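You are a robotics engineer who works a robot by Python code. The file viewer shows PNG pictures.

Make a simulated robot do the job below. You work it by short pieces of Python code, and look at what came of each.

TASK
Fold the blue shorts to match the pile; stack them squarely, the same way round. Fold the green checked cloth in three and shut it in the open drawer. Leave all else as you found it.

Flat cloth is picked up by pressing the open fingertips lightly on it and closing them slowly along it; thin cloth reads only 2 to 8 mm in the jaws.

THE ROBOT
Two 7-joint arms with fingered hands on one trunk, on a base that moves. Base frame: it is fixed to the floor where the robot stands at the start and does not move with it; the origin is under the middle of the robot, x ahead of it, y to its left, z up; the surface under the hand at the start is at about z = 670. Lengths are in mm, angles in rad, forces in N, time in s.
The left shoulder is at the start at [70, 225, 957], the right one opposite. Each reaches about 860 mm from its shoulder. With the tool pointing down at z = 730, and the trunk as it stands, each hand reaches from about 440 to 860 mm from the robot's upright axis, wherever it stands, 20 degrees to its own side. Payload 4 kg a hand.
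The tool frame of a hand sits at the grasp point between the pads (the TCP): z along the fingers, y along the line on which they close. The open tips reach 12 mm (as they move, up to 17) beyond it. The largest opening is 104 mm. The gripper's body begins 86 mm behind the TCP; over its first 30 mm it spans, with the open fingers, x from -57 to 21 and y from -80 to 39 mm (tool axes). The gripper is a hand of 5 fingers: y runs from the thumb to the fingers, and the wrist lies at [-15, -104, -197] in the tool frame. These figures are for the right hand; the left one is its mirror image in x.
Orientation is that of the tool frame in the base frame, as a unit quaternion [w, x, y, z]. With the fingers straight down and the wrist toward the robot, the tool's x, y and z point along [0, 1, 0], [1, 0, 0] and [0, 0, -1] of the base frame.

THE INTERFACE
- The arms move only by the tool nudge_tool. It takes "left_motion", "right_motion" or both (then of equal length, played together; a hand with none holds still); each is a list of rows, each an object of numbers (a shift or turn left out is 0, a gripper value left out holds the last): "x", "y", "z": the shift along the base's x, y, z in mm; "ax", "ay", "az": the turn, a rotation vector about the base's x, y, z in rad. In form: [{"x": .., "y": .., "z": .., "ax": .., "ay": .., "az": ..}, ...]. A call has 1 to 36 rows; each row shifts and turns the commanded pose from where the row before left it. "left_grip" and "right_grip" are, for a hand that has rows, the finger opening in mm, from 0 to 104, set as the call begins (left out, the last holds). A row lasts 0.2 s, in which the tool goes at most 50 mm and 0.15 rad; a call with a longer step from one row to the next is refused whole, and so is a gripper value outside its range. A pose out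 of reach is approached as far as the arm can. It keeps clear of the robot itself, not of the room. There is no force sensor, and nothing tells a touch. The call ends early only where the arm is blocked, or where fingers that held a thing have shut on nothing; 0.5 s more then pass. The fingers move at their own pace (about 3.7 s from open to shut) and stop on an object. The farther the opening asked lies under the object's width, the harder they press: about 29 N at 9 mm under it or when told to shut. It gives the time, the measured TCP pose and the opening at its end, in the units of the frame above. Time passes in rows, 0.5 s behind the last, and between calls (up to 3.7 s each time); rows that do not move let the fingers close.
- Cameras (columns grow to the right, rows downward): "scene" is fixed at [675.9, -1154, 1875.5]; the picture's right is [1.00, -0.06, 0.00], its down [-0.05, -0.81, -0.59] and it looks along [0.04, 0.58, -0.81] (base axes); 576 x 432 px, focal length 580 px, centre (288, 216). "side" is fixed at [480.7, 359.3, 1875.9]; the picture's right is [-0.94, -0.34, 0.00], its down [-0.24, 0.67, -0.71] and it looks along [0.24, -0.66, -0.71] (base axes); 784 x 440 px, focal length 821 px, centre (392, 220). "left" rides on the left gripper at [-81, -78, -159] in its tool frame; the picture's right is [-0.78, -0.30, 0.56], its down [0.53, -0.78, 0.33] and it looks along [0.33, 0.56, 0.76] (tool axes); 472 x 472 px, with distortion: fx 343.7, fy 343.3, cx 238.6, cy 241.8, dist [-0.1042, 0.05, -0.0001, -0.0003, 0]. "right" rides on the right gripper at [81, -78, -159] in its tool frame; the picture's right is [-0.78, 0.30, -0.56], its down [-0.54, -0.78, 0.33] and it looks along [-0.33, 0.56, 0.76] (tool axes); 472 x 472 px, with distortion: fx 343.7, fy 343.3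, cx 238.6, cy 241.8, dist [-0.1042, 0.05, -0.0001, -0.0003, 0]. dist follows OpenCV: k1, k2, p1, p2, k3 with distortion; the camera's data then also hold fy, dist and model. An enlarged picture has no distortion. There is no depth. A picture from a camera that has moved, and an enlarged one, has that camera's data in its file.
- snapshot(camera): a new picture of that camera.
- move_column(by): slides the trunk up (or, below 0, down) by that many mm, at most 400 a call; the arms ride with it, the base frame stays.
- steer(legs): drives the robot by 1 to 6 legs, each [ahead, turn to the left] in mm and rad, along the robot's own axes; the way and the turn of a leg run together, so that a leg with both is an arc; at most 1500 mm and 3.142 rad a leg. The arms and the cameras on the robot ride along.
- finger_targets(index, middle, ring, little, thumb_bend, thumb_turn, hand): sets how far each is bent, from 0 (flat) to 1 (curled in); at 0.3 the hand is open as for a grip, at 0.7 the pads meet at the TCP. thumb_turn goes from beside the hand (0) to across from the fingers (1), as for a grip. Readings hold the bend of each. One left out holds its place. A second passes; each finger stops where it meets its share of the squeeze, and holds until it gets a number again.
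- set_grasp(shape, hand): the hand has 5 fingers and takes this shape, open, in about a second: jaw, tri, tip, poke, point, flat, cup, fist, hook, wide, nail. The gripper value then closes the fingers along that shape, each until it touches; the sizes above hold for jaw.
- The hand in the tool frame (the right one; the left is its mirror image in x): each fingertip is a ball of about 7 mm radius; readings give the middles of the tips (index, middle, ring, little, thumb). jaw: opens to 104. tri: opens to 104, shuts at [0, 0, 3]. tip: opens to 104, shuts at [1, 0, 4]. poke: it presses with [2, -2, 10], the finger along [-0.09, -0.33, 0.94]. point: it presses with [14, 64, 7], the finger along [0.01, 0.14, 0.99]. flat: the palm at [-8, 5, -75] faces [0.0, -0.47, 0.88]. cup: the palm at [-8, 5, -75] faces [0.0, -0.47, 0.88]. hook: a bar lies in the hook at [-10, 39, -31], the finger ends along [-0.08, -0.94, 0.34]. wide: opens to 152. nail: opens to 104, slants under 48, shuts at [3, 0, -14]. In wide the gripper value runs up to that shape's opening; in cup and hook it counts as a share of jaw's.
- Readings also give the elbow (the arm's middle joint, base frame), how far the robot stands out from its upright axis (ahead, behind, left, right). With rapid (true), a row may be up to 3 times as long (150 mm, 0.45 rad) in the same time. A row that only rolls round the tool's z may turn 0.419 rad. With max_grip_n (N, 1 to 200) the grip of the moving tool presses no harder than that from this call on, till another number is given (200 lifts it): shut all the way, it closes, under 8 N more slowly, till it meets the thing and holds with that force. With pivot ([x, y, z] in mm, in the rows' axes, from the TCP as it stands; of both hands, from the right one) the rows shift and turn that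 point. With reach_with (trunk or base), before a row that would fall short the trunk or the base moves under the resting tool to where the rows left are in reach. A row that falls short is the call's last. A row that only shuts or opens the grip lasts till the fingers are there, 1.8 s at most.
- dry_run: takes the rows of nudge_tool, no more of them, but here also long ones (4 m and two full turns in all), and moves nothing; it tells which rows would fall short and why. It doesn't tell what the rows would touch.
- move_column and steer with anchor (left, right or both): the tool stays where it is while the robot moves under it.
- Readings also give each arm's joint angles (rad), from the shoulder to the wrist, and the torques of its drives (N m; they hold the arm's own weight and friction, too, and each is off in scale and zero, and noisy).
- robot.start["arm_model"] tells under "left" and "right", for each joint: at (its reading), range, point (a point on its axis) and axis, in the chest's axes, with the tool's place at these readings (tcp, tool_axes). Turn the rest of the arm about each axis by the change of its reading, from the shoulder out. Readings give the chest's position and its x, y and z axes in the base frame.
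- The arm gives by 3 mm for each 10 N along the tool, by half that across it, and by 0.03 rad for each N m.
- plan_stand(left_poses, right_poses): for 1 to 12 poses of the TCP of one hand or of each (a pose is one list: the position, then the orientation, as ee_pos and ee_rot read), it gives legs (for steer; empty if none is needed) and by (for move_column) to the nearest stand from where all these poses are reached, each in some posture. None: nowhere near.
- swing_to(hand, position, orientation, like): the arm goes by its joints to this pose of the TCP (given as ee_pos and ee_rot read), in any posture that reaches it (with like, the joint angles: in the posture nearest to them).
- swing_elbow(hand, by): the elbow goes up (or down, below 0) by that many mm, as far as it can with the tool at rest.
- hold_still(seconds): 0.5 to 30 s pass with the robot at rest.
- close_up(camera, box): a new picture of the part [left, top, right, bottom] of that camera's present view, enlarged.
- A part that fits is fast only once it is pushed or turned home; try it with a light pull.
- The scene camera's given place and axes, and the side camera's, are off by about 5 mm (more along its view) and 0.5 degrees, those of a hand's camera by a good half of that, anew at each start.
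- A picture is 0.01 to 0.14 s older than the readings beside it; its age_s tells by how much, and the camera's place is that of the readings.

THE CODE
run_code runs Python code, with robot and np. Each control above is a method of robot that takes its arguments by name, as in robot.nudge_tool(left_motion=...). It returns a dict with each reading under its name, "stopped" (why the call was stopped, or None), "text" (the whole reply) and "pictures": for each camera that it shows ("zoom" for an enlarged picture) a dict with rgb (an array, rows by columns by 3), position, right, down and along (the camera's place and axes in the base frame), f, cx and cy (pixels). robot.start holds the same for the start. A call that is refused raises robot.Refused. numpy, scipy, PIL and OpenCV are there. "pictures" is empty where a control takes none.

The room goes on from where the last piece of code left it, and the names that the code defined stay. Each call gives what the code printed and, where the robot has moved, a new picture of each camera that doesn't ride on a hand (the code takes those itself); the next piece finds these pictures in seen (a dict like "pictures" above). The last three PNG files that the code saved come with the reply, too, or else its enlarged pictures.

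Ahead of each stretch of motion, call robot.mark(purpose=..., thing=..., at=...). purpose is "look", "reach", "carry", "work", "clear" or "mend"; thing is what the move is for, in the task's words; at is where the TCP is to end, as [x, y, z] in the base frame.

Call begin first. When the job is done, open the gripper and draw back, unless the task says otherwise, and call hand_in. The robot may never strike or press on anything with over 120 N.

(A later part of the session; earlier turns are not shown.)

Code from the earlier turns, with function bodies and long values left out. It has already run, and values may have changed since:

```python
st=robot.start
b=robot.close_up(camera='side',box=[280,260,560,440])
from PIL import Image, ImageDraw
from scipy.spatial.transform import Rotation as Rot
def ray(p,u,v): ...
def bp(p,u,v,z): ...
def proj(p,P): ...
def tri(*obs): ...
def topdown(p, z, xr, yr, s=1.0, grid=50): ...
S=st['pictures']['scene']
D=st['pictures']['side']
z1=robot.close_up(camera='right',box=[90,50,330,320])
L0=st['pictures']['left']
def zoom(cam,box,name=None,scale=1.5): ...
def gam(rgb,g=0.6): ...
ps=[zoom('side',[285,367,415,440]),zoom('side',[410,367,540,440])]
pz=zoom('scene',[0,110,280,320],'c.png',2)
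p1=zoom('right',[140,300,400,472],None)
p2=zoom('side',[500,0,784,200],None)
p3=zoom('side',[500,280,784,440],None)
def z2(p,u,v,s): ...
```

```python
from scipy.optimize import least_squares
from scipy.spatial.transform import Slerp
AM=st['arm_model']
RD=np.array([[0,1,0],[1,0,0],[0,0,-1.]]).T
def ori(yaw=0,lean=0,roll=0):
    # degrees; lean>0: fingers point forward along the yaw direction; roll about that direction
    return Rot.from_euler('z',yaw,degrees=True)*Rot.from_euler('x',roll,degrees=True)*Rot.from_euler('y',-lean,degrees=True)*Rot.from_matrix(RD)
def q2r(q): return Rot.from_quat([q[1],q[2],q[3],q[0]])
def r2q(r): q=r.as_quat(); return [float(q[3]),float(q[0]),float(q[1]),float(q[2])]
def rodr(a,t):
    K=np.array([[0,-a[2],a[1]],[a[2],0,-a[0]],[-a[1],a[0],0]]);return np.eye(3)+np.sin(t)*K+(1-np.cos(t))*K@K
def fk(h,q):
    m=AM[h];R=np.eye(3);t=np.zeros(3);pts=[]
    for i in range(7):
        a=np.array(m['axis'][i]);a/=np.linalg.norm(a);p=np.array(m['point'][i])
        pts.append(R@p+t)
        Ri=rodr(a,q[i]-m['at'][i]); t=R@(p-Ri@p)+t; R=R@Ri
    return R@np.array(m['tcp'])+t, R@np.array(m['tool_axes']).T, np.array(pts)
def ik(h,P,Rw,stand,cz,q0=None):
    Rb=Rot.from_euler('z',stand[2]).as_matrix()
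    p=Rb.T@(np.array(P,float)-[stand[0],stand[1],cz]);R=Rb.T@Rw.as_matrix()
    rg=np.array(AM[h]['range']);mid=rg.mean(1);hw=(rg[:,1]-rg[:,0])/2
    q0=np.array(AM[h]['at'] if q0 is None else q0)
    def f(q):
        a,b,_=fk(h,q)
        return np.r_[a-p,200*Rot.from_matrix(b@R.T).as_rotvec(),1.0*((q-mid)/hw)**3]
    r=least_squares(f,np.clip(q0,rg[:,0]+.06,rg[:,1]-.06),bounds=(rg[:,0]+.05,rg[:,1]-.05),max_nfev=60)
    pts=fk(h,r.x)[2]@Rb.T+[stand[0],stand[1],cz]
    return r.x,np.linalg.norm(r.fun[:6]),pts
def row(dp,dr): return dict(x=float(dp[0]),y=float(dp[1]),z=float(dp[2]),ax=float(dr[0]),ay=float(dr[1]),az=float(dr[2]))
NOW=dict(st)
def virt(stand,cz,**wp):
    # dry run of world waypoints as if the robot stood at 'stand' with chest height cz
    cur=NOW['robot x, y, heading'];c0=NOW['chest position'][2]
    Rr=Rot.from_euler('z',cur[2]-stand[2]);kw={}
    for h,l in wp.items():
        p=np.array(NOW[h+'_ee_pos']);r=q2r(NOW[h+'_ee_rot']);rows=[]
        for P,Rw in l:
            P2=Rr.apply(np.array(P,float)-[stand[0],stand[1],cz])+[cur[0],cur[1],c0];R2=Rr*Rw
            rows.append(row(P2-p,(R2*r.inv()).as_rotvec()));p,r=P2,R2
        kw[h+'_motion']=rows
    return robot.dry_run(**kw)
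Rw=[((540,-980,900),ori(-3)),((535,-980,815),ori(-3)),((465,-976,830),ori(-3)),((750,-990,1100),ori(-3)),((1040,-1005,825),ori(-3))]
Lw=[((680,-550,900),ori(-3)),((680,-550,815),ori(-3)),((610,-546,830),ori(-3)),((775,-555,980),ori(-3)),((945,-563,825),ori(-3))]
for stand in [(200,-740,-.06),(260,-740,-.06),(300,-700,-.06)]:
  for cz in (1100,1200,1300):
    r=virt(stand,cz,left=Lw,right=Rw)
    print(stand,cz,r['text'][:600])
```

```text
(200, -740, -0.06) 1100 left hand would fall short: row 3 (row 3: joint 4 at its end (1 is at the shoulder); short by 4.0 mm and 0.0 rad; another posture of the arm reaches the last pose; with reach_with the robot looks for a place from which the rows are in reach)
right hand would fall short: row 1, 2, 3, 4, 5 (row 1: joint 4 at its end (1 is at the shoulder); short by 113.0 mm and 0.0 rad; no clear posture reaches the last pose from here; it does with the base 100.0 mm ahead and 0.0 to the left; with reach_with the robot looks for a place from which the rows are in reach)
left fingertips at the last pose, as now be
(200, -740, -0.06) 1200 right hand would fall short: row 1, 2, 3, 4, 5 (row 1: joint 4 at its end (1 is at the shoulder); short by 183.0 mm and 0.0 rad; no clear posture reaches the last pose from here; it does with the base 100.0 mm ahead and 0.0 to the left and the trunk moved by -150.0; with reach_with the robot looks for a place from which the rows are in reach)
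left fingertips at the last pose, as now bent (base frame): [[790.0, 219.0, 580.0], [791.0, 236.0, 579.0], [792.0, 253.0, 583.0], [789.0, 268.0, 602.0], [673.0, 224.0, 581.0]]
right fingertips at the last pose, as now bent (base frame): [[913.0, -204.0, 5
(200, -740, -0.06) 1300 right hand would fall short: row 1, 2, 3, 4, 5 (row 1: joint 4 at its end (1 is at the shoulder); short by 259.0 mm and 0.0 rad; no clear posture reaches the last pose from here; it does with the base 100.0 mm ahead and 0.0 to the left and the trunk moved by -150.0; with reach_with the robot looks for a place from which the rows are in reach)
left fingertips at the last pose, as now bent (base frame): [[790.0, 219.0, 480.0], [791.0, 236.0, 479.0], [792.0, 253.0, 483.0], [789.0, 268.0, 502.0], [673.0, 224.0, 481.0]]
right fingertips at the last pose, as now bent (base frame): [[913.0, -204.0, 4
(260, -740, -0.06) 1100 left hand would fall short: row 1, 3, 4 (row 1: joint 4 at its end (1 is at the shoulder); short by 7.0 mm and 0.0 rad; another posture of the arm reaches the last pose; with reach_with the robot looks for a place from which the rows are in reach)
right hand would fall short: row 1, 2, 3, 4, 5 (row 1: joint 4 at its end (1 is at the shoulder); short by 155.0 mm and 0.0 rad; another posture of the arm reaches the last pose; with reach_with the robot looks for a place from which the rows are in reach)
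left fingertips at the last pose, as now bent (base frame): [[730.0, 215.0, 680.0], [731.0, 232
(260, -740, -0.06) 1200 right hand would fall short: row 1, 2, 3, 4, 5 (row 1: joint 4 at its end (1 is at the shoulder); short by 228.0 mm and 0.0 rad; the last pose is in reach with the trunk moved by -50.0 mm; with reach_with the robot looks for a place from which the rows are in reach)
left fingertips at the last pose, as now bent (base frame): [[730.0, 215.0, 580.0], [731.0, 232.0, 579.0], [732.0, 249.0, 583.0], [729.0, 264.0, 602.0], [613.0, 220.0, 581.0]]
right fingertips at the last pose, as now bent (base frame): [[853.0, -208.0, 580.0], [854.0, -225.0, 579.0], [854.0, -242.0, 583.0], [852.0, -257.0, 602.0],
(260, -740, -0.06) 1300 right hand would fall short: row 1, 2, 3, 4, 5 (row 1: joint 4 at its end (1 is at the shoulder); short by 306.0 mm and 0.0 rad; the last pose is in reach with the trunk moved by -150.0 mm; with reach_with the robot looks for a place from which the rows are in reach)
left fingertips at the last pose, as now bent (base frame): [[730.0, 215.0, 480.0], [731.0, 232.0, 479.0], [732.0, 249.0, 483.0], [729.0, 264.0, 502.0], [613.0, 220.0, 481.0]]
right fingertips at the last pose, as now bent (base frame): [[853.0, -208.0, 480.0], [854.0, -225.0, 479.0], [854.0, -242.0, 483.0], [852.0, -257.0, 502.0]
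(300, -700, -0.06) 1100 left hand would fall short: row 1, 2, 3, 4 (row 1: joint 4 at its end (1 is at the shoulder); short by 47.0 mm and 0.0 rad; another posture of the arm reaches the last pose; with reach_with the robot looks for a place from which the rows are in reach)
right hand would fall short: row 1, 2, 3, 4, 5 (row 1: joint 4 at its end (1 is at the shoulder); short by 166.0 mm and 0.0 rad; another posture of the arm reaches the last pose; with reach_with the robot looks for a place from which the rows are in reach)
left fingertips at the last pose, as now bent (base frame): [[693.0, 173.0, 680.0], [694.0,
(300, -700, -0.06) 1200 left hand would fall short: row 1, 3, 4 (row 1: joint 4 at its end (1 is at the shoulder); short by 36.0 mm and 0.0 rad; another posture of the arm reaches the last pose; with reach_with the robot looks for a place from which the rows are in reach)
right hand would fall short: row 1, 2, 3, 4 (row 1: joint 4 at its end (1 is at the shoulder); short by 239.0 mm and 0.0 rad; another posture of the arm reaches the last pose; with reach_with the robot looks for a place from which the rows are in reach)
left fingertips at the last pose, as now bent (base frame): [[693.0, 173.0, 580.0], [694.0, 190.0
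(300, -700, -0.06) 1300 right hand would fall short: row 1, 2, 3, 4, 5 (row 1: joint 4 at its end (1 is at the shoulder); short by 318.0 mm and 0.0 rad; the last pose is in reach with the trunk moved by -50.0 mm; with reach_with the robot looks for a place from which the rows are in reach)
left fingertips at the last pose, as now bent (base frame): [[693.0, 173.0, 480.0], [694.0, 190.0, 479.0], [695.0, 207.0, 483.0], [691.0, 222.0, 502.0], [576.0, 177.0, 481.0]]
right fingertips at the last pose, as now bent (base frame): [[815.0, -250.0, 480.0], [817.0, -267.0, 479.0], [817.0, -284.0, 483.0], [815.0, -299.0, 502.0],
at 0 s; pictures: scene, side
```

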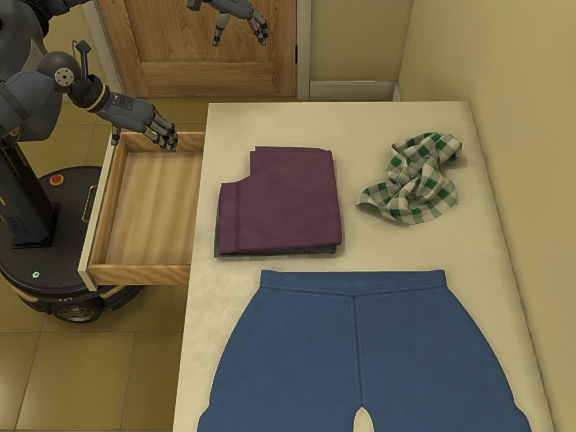

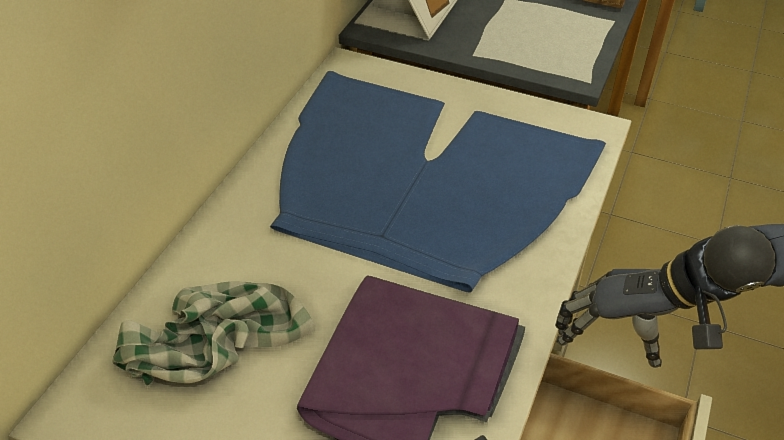

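```python
import re
def short(r):
    t=r['text'];return ' | '.join(l[:230] for l in t.split('\n') if 'fingertips' not in l)
for stand in [(160,-760,-.06),(220,-760,-.06),(280,-760,-.06)]:
  for cz in (1000,1100,1200):
    r=virt(stand,cz,left=[((720,-600,cz-80),ori(-3))]+Lw,right=[((720,-1050,cz-80),ori(-3))]+Rw)
    print(stand,cz,short(r))
print([k for k in r])
```

```text
(160, -760, -0.06) 1000 right hand would fall short: row 3, 4, 5, 6 (row 3: joint 4 at its end (1 is at the shoulder); short by 75.0 mm and 0.0 rad; no clear posture reaches the last pose from here; it does with the base 200.0 mm ahead and 0.0 to the lef
(160, -760, -0.06) 1100 right hand would fall short: row 2, 3, 4, 5, 6 (row 2: joint 4 at its end (1 is at the shoulder); short by 22.0 mm and 0.0 rad; no clear posture reaches the last pose from here; it does with the base 200.0 mm ahead and 0.0 to the 
(160, -760, -0.06) 1200 right hand would fall short: row 3, 4, 5, 6 (row 3: joint 1, 2 at its end (1 is at the shoulder); short by 40.0 mm and 0.0 rad; no clear posture reaches the last pose from here; it does with the base 200.0 mm ahead and 0.0 to the 
(220, -760, -0.06) 1000 left hand would fall short: row 4, 5 (row 4: joint 4 at its end (1 is at the shoulder); short by 35.0 mm and 0.0 rad; another posture of the arm reaches the last pose; with reach_with the robot looks for a place from which the row | right hand would fall short: row 2, 3, 4, 5, 6 (row 2: joint 4 at its end (1 is at the shoulder); short by 57.0 mm and 0.0 rad; no clear posture reaches the last pose from here; it does with the base 100.0 mm ahead and 0.0 to the 
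(220, -760, -0.06) 1100 left hand would fall short: row 4, 5 (row 4: joint 4 at its end (1 is at the shoulder); short by 22.0 mm and 0.0 rad; another posture of the arm reaches the last pose; with reach_with the robot looks for a place from which the row | right hand would fall short: row 2, 3, 4, 5, 6 (row 2: joint 4 at its end (1 is at the shoulder); short by 91.0 mm and 0.0 rad; no clear posture reaches the last pose from here; it does with the base 100.0 mm ahead and 0.0 to the 
(220, -760, -0.06) 1200 right hand would fall short: row 2, 3, 4, 5, 6 (row 2: joint 4 at its end (1 is at the shoulder); short by 123.0 mm and 0.0 rad; no clear posture reaches the last pose from here; it does with the base 100.0 mm ahead and 0.0 to the
(280, -760, -0.06) 1000 left hand would fall short: row 2, 3, 4, 5 (row 2: joint 4 at its end (1 is at the shoulder); short by 4.0 mm and 0.0 rad; another posture of the arm reaches the last pose; with reach_with the robot looks for a place from which th | right hand would fall short: row 2, 3, 4, 5, 6 (row 2: joint 4 at its end (1 is at the shoulder); short by 116.0 mm and 0.0 rad; another posture of the arm reaches the last pose; with reach_with the robot looks for a place from wh
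(280, -760, -0.06) 1100 left hand would fall short: row 2, 3, 4, 5 (row 2: joint 4 at its end (1 is at the shoulder); short by 61.0 mm and 0.0 rad; another posture of the arm reaches the last pose; with reach_with the robot looks for a place from which t | right hand would fall short: row 2, 3, 4, 5, 6 (row 2: joint 4 at its end (1 is at the shoulder); short by 152.0 mm and 0.0 rad; another posture of the arm reaches the last pose; with reach_with the robot looks for a place from wh
(280, -760, -0.06) 1200 left hand would fall short: row 2, 4, 5 (row 2: joint 4 at its end (1 is at the shoulder); short by 125.0 mm and 0.0 rad; another posture of the arm reaches the last pose; with reach_with the robot looks for a place from which the | right hand would fall short: row 2, 3, 4, 5, 6 (row 2: joint 4 at its end (1 is at the shoulder); short by 206.0 mm and 0.0 rad; another posture of the arm reaches the last pose; with reach_with the robot looks for a place from wh
['stopped', 'text', 'left hand would fall short', 'right hand would fall short', 'left fingertips at the last pose, as now bent (base frame)', 'right fingertips at the last pose, as now bent (base frame)', 'pictures']
at 0 s; pictures: scene, side
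```

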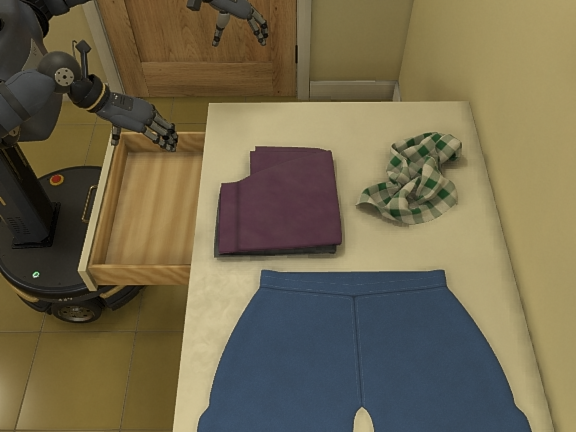

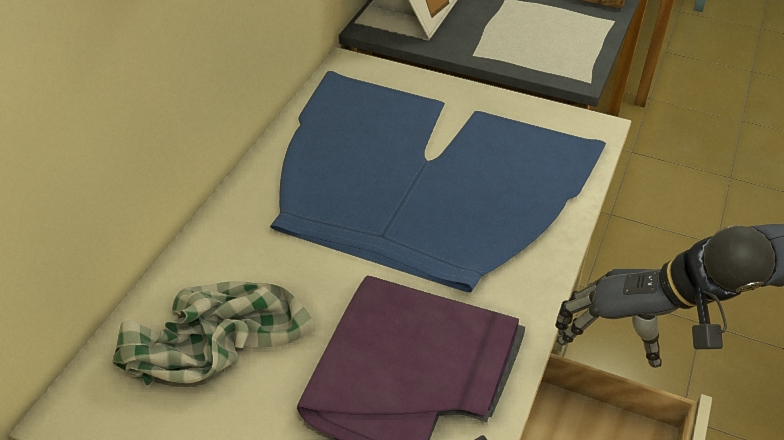

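```python
h='right';m=AM[h]
P=np.array(m['point']);A=np.array(m['axis'])
def ll(i,j):
    M=np.zeros((3,3));b=np.zeros(3)
    for k in (i,j):
        a=A[k]/np.linalg.norm(A[k]);N=np.eye(3)-np.outer(a,a);M+=N;b+=N@P[k]
    x=np.linalg.solve(M,b);return x.round(1),np.linalg.norm(np.cross(x-P[i],A[i])).round(1)
print([ll(i,i+1) for i in range(6)])
q=np.array(m['at'])
for e in (0.035,0.3,0.6,1.0,1.5,2.0,2.3,2.513):
    q[3]=e;t,R,pts=fk(h,q);print(e,np.linalg.norm(pts[5]-pts[1]).round(),(R.T@(pts[5]-t)).round())
def feas(h,P,R,stand,cz,n=6):
    rg=np.array(AM[h]['range']);rs=np.random.RandomState(0);best=None
    for k in range(n):
        q0=None if k==0 else rg[:,0]+(rg[:,1]-rg[:,0])*(.2+.6*rs.rand(7))
        q,e,pts=ik(h,P,R,stand,cz,q0)
        if best is None or e<best[1]-0.5: best=(q,e,pts)
    return best
for cz in (1000,1100,1200,1300):
    for x in (200,250,300,350,400,450,700,750,800,850):
        q,e,pts=feas('right',(x,-230,815),ori(0),(0,0,0),cz,3)
        print(cz,x,round(e,1),q.round(2),pts[3].round())
```

```text
[(array([ 6.980e+01, -2.249e+02,  1.000e-01]), np.float64(0.0)), (array([ 6.980e+01, -2.249e+02,  1.000e-01]), np.float64(0.0)), (array([  57.2, -510.1,  165.9]), np.float64(10.0)), (array([  69.4, -515. ,  176.8]), np.float64(10.0)), (array([ 321. , -343.6,  235.8]), np.float64(0.0)), (array([ 321. , -343.5,  235.8]), np.float64(0.0))]
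0.035 641.0 [ -15. -104. -197.]
0.3 639.0 [ -15. -104. -197.]
0.6 623.0 [ -15. -104. -197.]
1.0 581.0 [ -15. -104. -197.]
1.5 496.0 [ -15. -104. -197.]
2.0 380.0 [ -15. -104. -197.]
2.3 299.0 [ -15. -104. -197.]
2.513 237.0 [ -15. -104. -197.]
1000 200 145.9 [-0.1   1.15  0.51  2.46  1.68 -1.79  0.72] [  75. -530.  873.]
1000 250 115.3 [-0.12  2.38  0.03  2.46  1.94 -0.65  0.82] [ 118. -452. 1235.]
1000 300 83.2 [-0.23  2.43  0.14  2.46  1.67 -0.62  1.13] [ 147. -439. 1240.]
1000 350 50.5 [-0.35  2.33  0.27  2.46  1.37 -0.73  1.39] [ 167. -460. 1211.]
1000 400 16.9 [-0.52  2.2   0.45  2.46  1.13 -0.9   1.52] [ 185. -486. 1167.]
1000 450 0.0 [-0.67  2.18  0.58  2.38  1.05 -0.94  1.51] [ 206. -489. 1145.]
1000 700 0.0 [ 1.33  0.64 -1.13  1.34  0.93 -1.28  0.64] [ 340. -407.  943.]
1000 750 0.0 [ 1.32  0.46 -0.98  1.03  0.84 -1.26  0.44] [ 366. -357.  936.]
1000 800 0.0 [ 1.46  0.27 -1.08  0.56  0.97 -1.09  0.25] [ 392. -297.  975.]
1000 850 25.1 [ 1.54  0.08 -1.    0.13  0.98 -0.88  0.04] [ 400. -234. 1001.]
1100 200 121.3 [ 1.06  1.96 -2.52  2.46  1.57  0.54 -0.52] [ -39. -534. 1142.]
1100 250 107.3 [ 1.43  1.63 -1.94  2.46  1.01 -0.8   0.92] [  68. -555. 1093.]
1100 300 76.6 [ 1.5   1.36 -1.9   2.46  0.89 -1.09  1.24] [ 156. -544. 1087.]
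1100 350 42.6 [-0.88  2.23  0.34  2.46  0.64 -0.84  1.83] [ 242. -481. 1219.]
1100 400 6.6 [-0.94  2.23  0.42  2.46  0.53 -0.95  1.91] [ 249. -480. 1210.]
1100 450 0.0 [-0.97  2.28  0.5   2.33  0.6  -0.89  1.85] [ 263. -470. 1210.]
1100 700 0.0 [ 1.    0.54 -0.85  1.3   0.67 -1.23  0.54] [ 322. -381.  955.]
1100 750 0.0 [ 1.17  0.44 -1.    0.99  0.78 -1.08  0.46] [ 355. -352.  990.]
1100 800 0.0 [ 1.29  0.2  -0.86  0.46  0.75 -0.95  0.18] [ 387. -276. 1021.]
1100 850 30.5 [ 1.37  0.06 -0.67  0.13  0.64 -0.73  0.03] [ 397. -234. 1051.]
1200 200 52.8 [ 0.27  1.32 -1.86  2.46 -0.85 -1.26  1.97] [  91. -539. 1100.]
1200 250 45.8 [ 0.58  1.32 -1.83  2.46 -0.41 -1.12  1.82] [ 120. -540. 1114.]
1200 300 23.7 [ 0.54  1.27 -1.5   2.46 -0.02 -1.17  1.56] [ 132. -534. 1101.]
1200 350 0.0 [-0.09  1.03 -0.62  2.44  0.14 -1.27  1.09] [  70. -501. 1019.]
1200 400 0.0 [ 0.13  0.99 -0.7   2.31  0.25 -1.27  1.05] [ 109. -493. 1011.]
1200 450 0.0 [ 0.19  0.85 -0.6   2.17  0.32 -1.29  0.87] [ 128. -464.  980.]
1200 700 0.0 [ 0.85  0.46 -0.79  1.15  0.54 -1.04  0.49] [ 306. -357. 1010.]
1200 750 0.0 [ 1.07  0.37 -1.05  0.79  0.76 -0.85  0.44] [ 350. -328. 1058.]
1200 800 9.8 [ 1.22  0.07 -0.62  0.13  0.61 -0.65  0.02] [ 386. -235. 1103.]
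1200 850 48.5 [ 1.21  0.05 -0.36  0.13  0.33 -0.55  0.03] [ 385. -233. 1101.]
1300 200 0.0 [-0.24  1.15 -1.21  2.33 -0.6  -1.15  1.67] [  41. -518. 1150.]
1300 250 0.0 [-0.18  1.11 -1.07  2.3  -0.41 -1.09  1.54] [  49. -512. 1138.]
1300 300 0.0 [-0.21  1.01 -0.85  2.24 -0.23 -1.05  1.32] [  44. -497. 1114.]
1300 350 0.0 [ 0.    0.99 -0.92  2.16 -0.08 -1.04  1.27] [  83. -492. 1106.]
1300 400 0.0 [ 0.1   0.92 -0.88  2.05  0.05 -1.03  1.15] [ 105. -478. 1090.]
1300 450 0.0 [ 0.21  0.84 -0.85  1.92  0.15 -1.02  1.03] [ 131. -460. 1076.]
1300 700 0.0 [ 0.82  0.36 -0.9   0.85  0.55 -0.75  0.48] [ 308. -327. 1095.]
1300 750 2.4 [ 1.06  0.08 -0.85  0.13  0.82 -0.5   0.04] [ 365. -236. 1151.]
1300 800 40.6 [ 1.1   0.08 -1.33  0.13  1.2  -0.39  0.14] [ 366. -233. 1154.]
1300 850 80.3 [ 1.07  0.05 -0.6   0.13  0.49 -0.35  0.12] [ 368. -232. 1157.]
at 0 s; pictures: none, as the robot has not moved
```

```python
def tips(r,h): return np.array(r[h+'_ee_pos'])+q2r(r[h+'_ee_rot']).apply(np.array(r[h+'_fingertips']))
def zdraw(cam,c,half,pts,rad=7):
    asp={'scene':4/3,'side':784/440}.get(cam,1)
    p=zoom(cam,[c[0]-half*asp,c[1]-half,c[0]+half*asp,c[1]+half])
    im=Image.fromarray(gam(p['rgb'],0.75));d=ImageDraw.Draw(im)
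    for P,(u,v) in zip(pts,proj(p,pts)):
        rr=rad*p['f']/np.linalg.norm(P-p['position'])
        d.ellipse([u-rr,v-rr,u+rr,v+rr],outline=(255,0,0))
    return im,p
tr=tips(NOW,'right');tl=tips(NOW,'left')
i1,_=zdraw('scene',(145,130),36,tr);i2,_=zdraw('scene',(240,37),36,tl)
im=Image.new('RGB',(1152,432));im.paste(i1,(0,0));im.paste(i2,(576,0));im.save('a.png')
i3,_=zdraw('side',(610,335),42,tr);i3.save('b.png')
i4,_=zdraw('right',(240,320),140,tr);i5,_=zdraw('left',(240,320),140,tl)
im=Image.new('RGB',(944,472));im.paste(i4,(0,0));im.paste(i5,(472,0));im.save('c.png')
for yy in (-50,-100,-150):
    o,d=ray(S,47,140);print(o+d*(yy-o[1])/d[1])
```

```text
[105.23709566 -50.         744.42964973]
[ 131.08233589 -100.          795.65566197]
[ 156.92757612 -150.          846.88167421]
at 0 s; pictures: a.png, b.png, c.png
```

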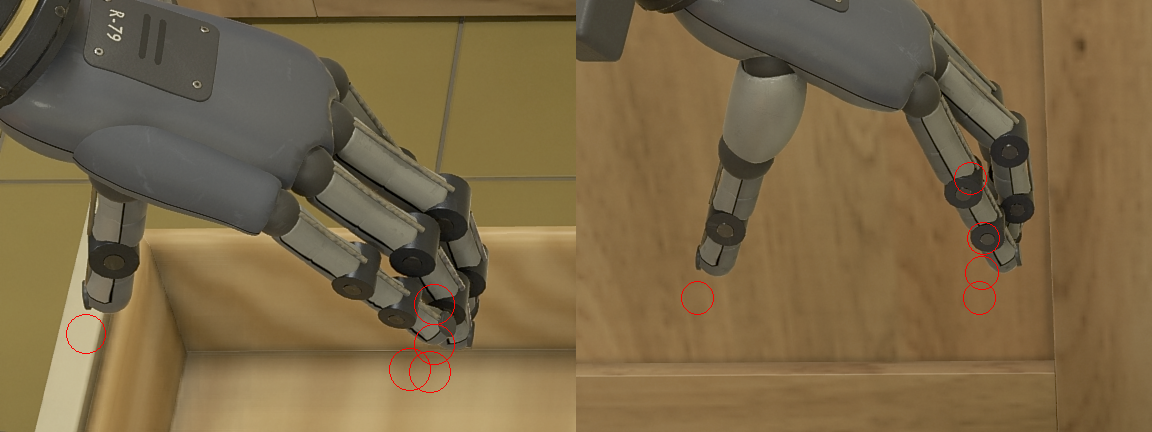

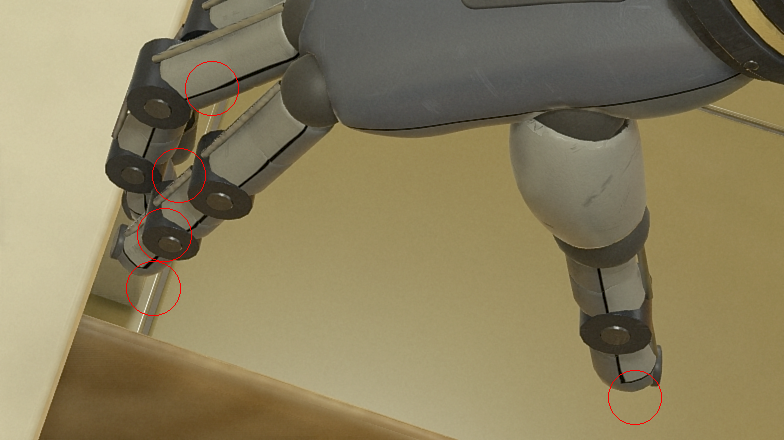

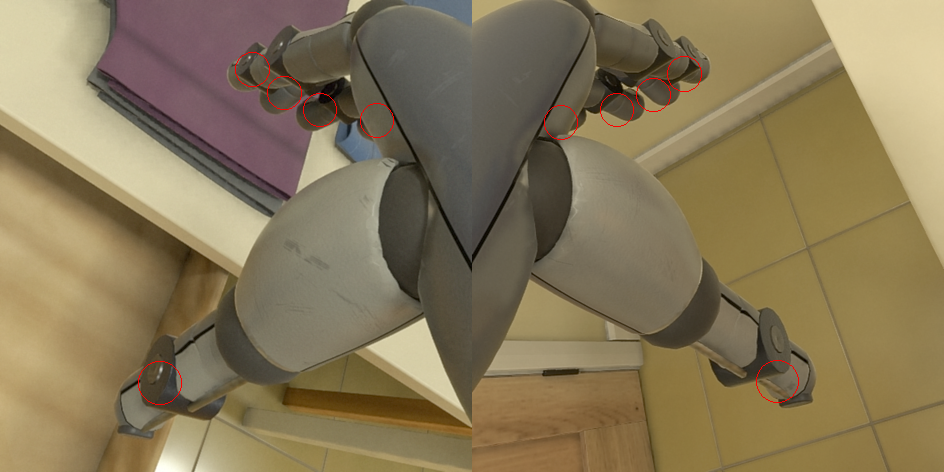

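```python
zs1=zoom('scene',[205,135,301,207]);zs2=zoom('scene',[270,135,366,207]);zs3=zoom('scene',[205,205,301,277])
zd=b['pictures']['zoom'];zr=z1['pictures']['zoom']
_,zt1=zdraw('scene',(145,130),36,tr);_,zt2=zdraw('scene',(240,37),36,tl);_,zt3=zdraw('side',(610,335),42,tr)
def pix(name,pts,sz=10):
    # tiles for reading points exactly
    pass
zA=zoom('scene',[400,240,496,312]);zB=zoom('side',[240,195,370,268]);zC=zoom('scene',[314,360,410,432]);zD=zoom('side',[370,125,500,198])
zE=zoom('scene',[160,70,256,142]);zF=zoom('left',[385,385,465,465])
im=Image.new('RGB',(1360,1320))
for i,(p,o) in enumerate([(zA,(0,0)),(zB,(576,0)),(zC,(0,440)),(zD,(576,440)),(zE,(0,880)),(zF,(576,880))]): im.paste(Image.fromarray(gam(p['rgb'],.8)),o)
im.save('a.png')
```

```text
at 0 s; pictures: a.png
```

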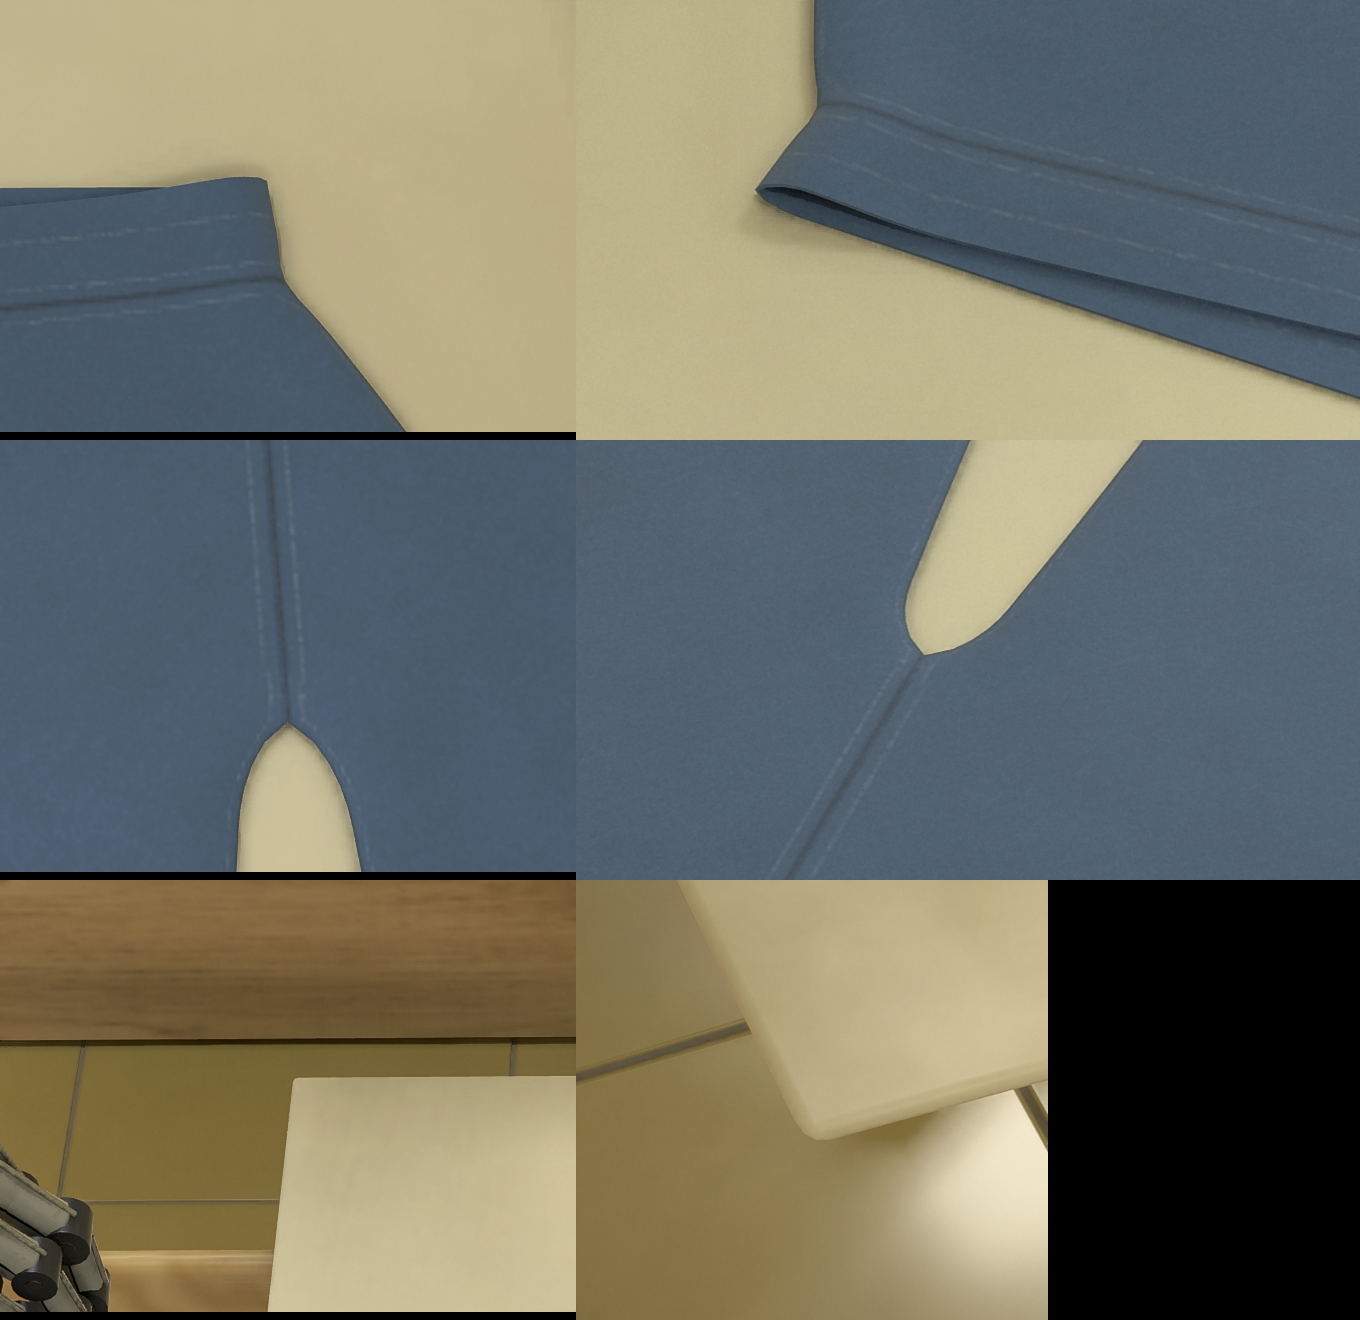

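```python
CORR={c:np.zeros(6) for c in ('scene','side','left','right')}
def fix(p,cam,c=None):
    c=CORR[cam] if c is None else c
    M=np.array([p['right'],p['down'],p['along']],float).T
    U,_,Vt=np.linalg.svd(M);M=U@Vt
    M2=M@Rot.from_rotvec(c[3:]).as_matrix()
    q=dict(p);q['position']=np.array(p['position'])+M@c[:3];q['right'],q['down'],q['along']=M2.T
    return q
def h2(u,v):return ((u+.5)/2-.5,(v+.5)/2-.5)
OBS=[ # name, cam, picture, (u,v)
('rt','scene',zt1,(108,293)),('rt','side',zt3,(622,365)),('ri','side',zt3,(140,249)),('lt','scene',zt2,(140,258)),
('wl','scene',zs1,(99,288)),('wl','side',zd,(556,381)),('wl','right',zr,h2(291,601)),
('h1','scene',zs1,(302,67)),('h1','right',zr,h2(104,252)),
('h2','scene',zs1,(271,97)),('h2','right',zr,h2(133,302)),
('fl','scene',zs2,(366,92)),('fl','side',zd,(92,360)),('fl','right',zr,h2(392,55)),
('wr','scene',zs3,(85,280)),('wr','side',zd,(633,143)),
('bw','scene',zA,(267,181)),('bw','side',zB,(180,189)),('bw','right',zr,h2(931,293)),
('cr','scene',zC,(288,283)),('cr','side',zD,(348,215)),
('tc','scene',zE,(293,198)),('tc','left',zF,(240,260)),
]
KNOWN={'rt':tr[4],'ri':tr[0],'lt':tl[4]}
def bundle():
    cams=list(CORR);names=sorted({o[0] for o in OBS}-set(KNOWN))
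    x0=np.r_[np.zeros(24),np.concatenate([tri(*[(o[2],*o[3]) for o in OBS if o[0]==n])[0] for n in names])]
    def f(x):
        cs={c:x[6*i:6*i+6]*[1,1,1,.001,.001,.001] for i,c in enumerate(cams)}
        Ps=dict(KNOWN);Ps.update({n:x[24+3*i:27+3*i] for i,n in enumerate(names)});r=[]
        for n,c,p,uv in OBS:
            q=fix(p,c,cs[c]);dist=np.linalg.norm(Ps[n]-q['position'])
            r+=list((proj(q,Ps[n])[0]-uv)*dist/q['f']/(1.5 if n in KNOWN else 0.8))
        for i,c in enumerate(cams):
            k=1 if i<2 else .55
            r+=list(x[6*i:6*i+6]/(np.array([4,4,7,7,7,7])*k))
        return np.array(r)
    s=least_squares(f,x0)
    for i,c in enumerate(cams): CORR[c]=s.x[6*i:6*i+6]*[1,1,1,.001,.001,.001];print(c,s.x[6*i:6*i+6].round(1))
    for i,n in enumerate(names): print(n,s.x[24+3*i:27+3*i].round(1))
    print([(o[0],o[1],s.fun[2*i:2*i+2].round(1).tolist()) for i,o in enumerate(OBS)])
bundle()
```

```text
scene [-1.   2.9 -1.9 -9.5 -5.5  1. ]
side [-0.6  1.7  0.2 -6.5  2.9  1.2]
left [ 0.1  0.2 -0.4 -0.2  0.1  0. ]
right [ 2.7 -0.4  3.3  2.4  2.8 -0.2]
bw [1043.2 -554.   789.1]
cr [ 827.8 -831.5  783.2]
fl [ 833.  -212.1  806.5]
h1 [ 648.1 -177.8  797.3]
h2 [ 634.9 -195.9  800. ]
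tc [528.1  -3.1 784.2]
wl [ 564.3 -295.   804. ]
wr [ 561.4 -486.4  805.8]
[('rt', 'scene', [0.4, 0.4]), ('rt', 'side', [0.2, -1.0]), ('ri', 'side', [0.5, 0.4]), ('lt', 'scene', [0.5, -0.0]), ('wl', 'scene', [-1.1, 0.1]), ('wl', 'side', [-1.1, -0.1]), ('wl', 'right', [0.1, 0.2]), ('h1', 'scene', [0.0, -0.1]), ('h1', 'right', [0.0, 0.0]), ('h2', 'scene', [0.1, -0.1]), ('h2', 'right', [0.0, 0.1]), ('fl', 'scene', [-0.0, -0.1]), ('fl', 'side', [0.1, 0.7]), ('fl', 'right', [0.7, -0.0]), ('wr', 'scene', [0.3, -0.0]), ('wr', 'side', [0.3, 0.0]), ('bw', 'scene', [0.2, 0.1]), ('bw', 'side', [0.4, -0.2]), ('bw', 'right', [-0.3, -0.3]), ('cr', 'scene', [0.0, -0.0]), ('cr', 'side', [0.0, 0.0]), ('tc', 'scene', [0.0, -0.0]), ('tc', 'left', [0.0, 0.0])]
at 0 s; pictures: none, as the robot has not moved
```

```python
ZT=782
def mosaic(cam,z,xr,yr,s=1.0,grid=50,g=0.8):
    # enlarged view that covers the region, rectified
    raw=fix(st['pictures'][cam],cam)
    uv=proj(raw,[[x,y,z] for x in xr for y in yr]);H,W=raw['rgb'].shape[:2]
    box=[max(0,uv[:,0].min()-3),max(0,uv[:,1].min()-3),min(W,uv[:,0].max()+3),min(H,uv[:,1].max()+3)]
    p=fix(zoom(cam,[float(v) for v in box]),cam);p['rgb']=gam(p['rgb'],g)
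    return topdown(p,z,xr,yr,s,grid),p
im,_=mosaic('side',785,(450,1220),(-1180,-480),1.4);im.save('a.png')
im,_=mosaic('scene',805,(520,900),(-540,-140),2.4);im.save('b.png')
Dc=fix(D,'side');Sc=fix(S,'scene')
for n,(u,v) in dict(hem_near_out=(605,141),hem_near_in=(475,110),hem_far_in=(443,101),hem_far_out=(330,70),waist_near=(471,292),tab_corner=(631,120),tab_far=(337,47)).items(): print(n,bp(Dc,u,v,784).round())
```

```text
hem_near_out [  503. -1012.   784.]
hem_near_in [  782. -1021.   784.]
hem_far_in [  856. -1028.   784.]
hem_far_out [ 1131. -1052.   784.]
waist_near [ 653. -532.  784.]
tab_corner [  462. -1099.   784.]
tab_far [ 1152. -1142.   784.]
at 0 s; pictures: a.png, b.png
```

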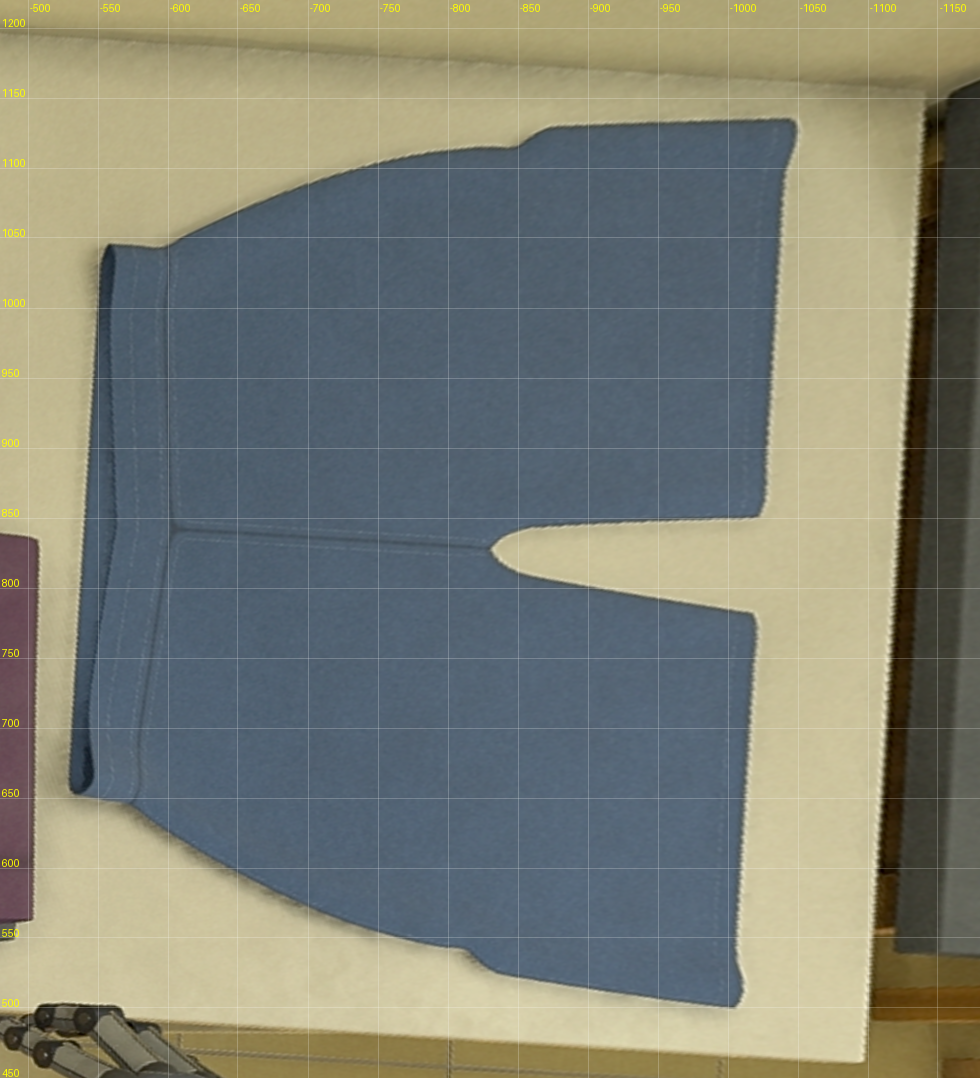

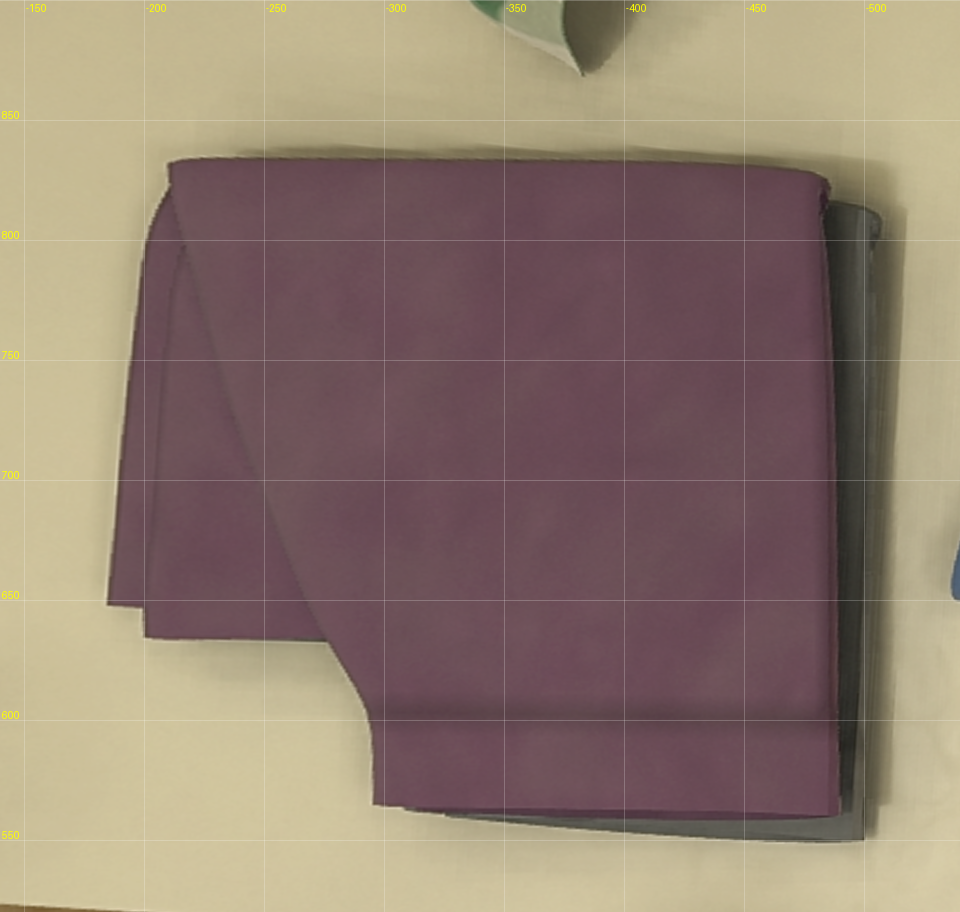

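```python
def upd(r):
    NOW.update({k:v for k,v in r.items() if k!='pictures'})
    if r.get('stopped'): print('STOPPED',r['stopped'])
    return r
def rep():
    print('t',NOW['time_s'],'base',NOW['robot x, y, heading'],'chest',NOW['chest position'])
    for h in ('left','right'): print(h,NOW[h+'_ee_pos'],NOW[h+'_ee_rot'],'w',NOW[h+'_gripper_width'],'q',NOW[h+'_joint angles'],'elbow',NOW[h+'_elbow'])
robot.mark(purpose='reach',thing='blue shorts',at=[520,-985,800])
r=upd(robot.move_column(by=200))
r=upd(robot.steer(legs=[[0,-1.428],[687,0],[0,1.369]]))
print(r['text'])
```

```text
time_s: 14.1
left_ee_pos: [715.0, -653.1, 1153.3]
left_ee_rot: [0.001, 0.712, 0.702, -0.001]
left_gripper_width: 103.7
left_shape: jaw
left_bend: [0.3, 0.3, 0.3, 0.3, 0.3, 0.97]
left_fingertips: [[-6.1, 58.0, 3.2], [11.2, 59.6, 4.2], [27.9, 61.0, -0.3], [42.6, 56.8, -19.2], [-0.4, -58.1, 1.9]]
left_joint angles: [1.717, 0.255, -1.171, 1.377, 1.044, -1.707, 0.986]
left_joint torques: [13.94, -0.24, 7.67, 0.33, -0.38, 0.55, 0.0]
left_elbow: [486.0, -387.0, 1213.0]
right_ee_pos: [513.8, -1006.0, 1195.4]
right_ee_rot: [-0.001, 0.711, 0.703, 0.001]
right_gripper_width: 103.7
right_shape: jaw
right_bend: [0.3, 0.3, 0.3, 0.3, 0.3, 0.97]
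right_fingertips: [[6.7, 58.7, 3.4], [-11.1, 59.3, 4.0], [-27.5, 59.5, -0.4], [-42.8, 56.8, -18.9], [0.2, -59.0, 2.5]]
right_joint angles: [0.133, 2.084, 0.391, 2.063, 1.899, -1.215, 0.66]
right_joint torques: [6.29, 10.03, 5.22, -5.28, -0.41, 0.54, 0.1]
right_elbow: [152.0, -1182.0, 1328.0]
trunk travel left (down, up): [-653.0, 287.0]
robot x, y, heading: [91.9, -670.8, -0.016]
stands out: [700.0, 270.0, 370.0, 590.0]
chest position: [93.1, -671.9, 1158.1]
chest axes: [[0.9999, -0.0143, -0.0002], [0.0143, 0.9999, -0.0002], [0.0002, 0.0002, 1.0]]
at 14 s; pictures: scene, side
```

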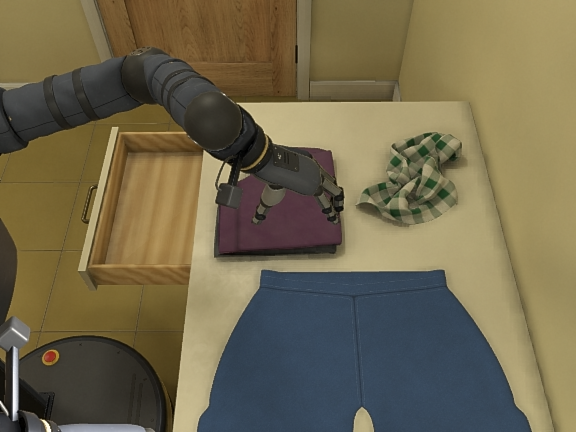

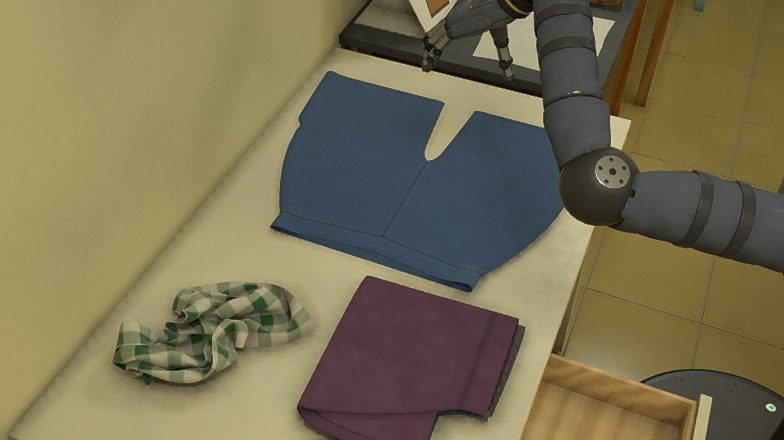

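```python
def zoomf(cam,box): return fix(zoom(cam,[float(v) for v in box]),cam)
def snap(cam): return fix(robot.snapshot(camera=cam)['pictures'][cam],cam)
def look(cam,P,half,pts=None,g=.75,rad=7):
    # enlarged, corrected picture round a world point; half in mm
    raw=snap(cam);H,W=raw['rgb'].shape[:2];u,v=proj(raw,P)[0]
    hp=max(half*raw['f']/np.linalg.norm(np.array(P)-raw['position']),H/12)
    hp=min(hp,H/2);hw=hp*W/H
    u=np.clip(u,hw,W-hw);v=np.clip(v,hp,H-hp)
    p=zoomf(cam,[u-hw,v-hp,u+hw,v+hp])
    im=Image.fromarray(gam(p['rgb'],g));d=ImageDraw.Draw(im)
    if pts is not None:
        for Q,(a,b_) in zip(pts,proj(p,pts)):
            rr=rad*p['f']/np.linalg.norm(np.array(Q)-p['position']);d.ellipse([a-rr,b_-rr,a+rr,b_+rr],outline=(255,0,0))
    return im,p
def hcat(ims,name):
    im=Image.new('RGB',(sum(i.width for i in ims),max(i.height for i in ims)));x=0
    for i in ims: im.paste(i,(x,0));x+=i.width
    im.save(name)
tl2=tips(NOW,'left')
i1,k1=look('scene',NOW['left_ee_pos'],75,tl2);i2,k2=look('side',NOW['left_ee_pos'],60,tl2)
hcat([i1,i2],'a.png')
L1=snap('left');R1=snap('right')
hcat([Image.fromarray(L1['rgb']),Image.fromarray(R1['rgb'])],'b.png')
hcat([topdown(L1,785,(450,1220),(-900,-250),1),topdown(R1,785,(450,1220),(-1250,-600),1)],'c.png')
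```

```text
at 14 s; pictures: a.png, b.png, c.png
```

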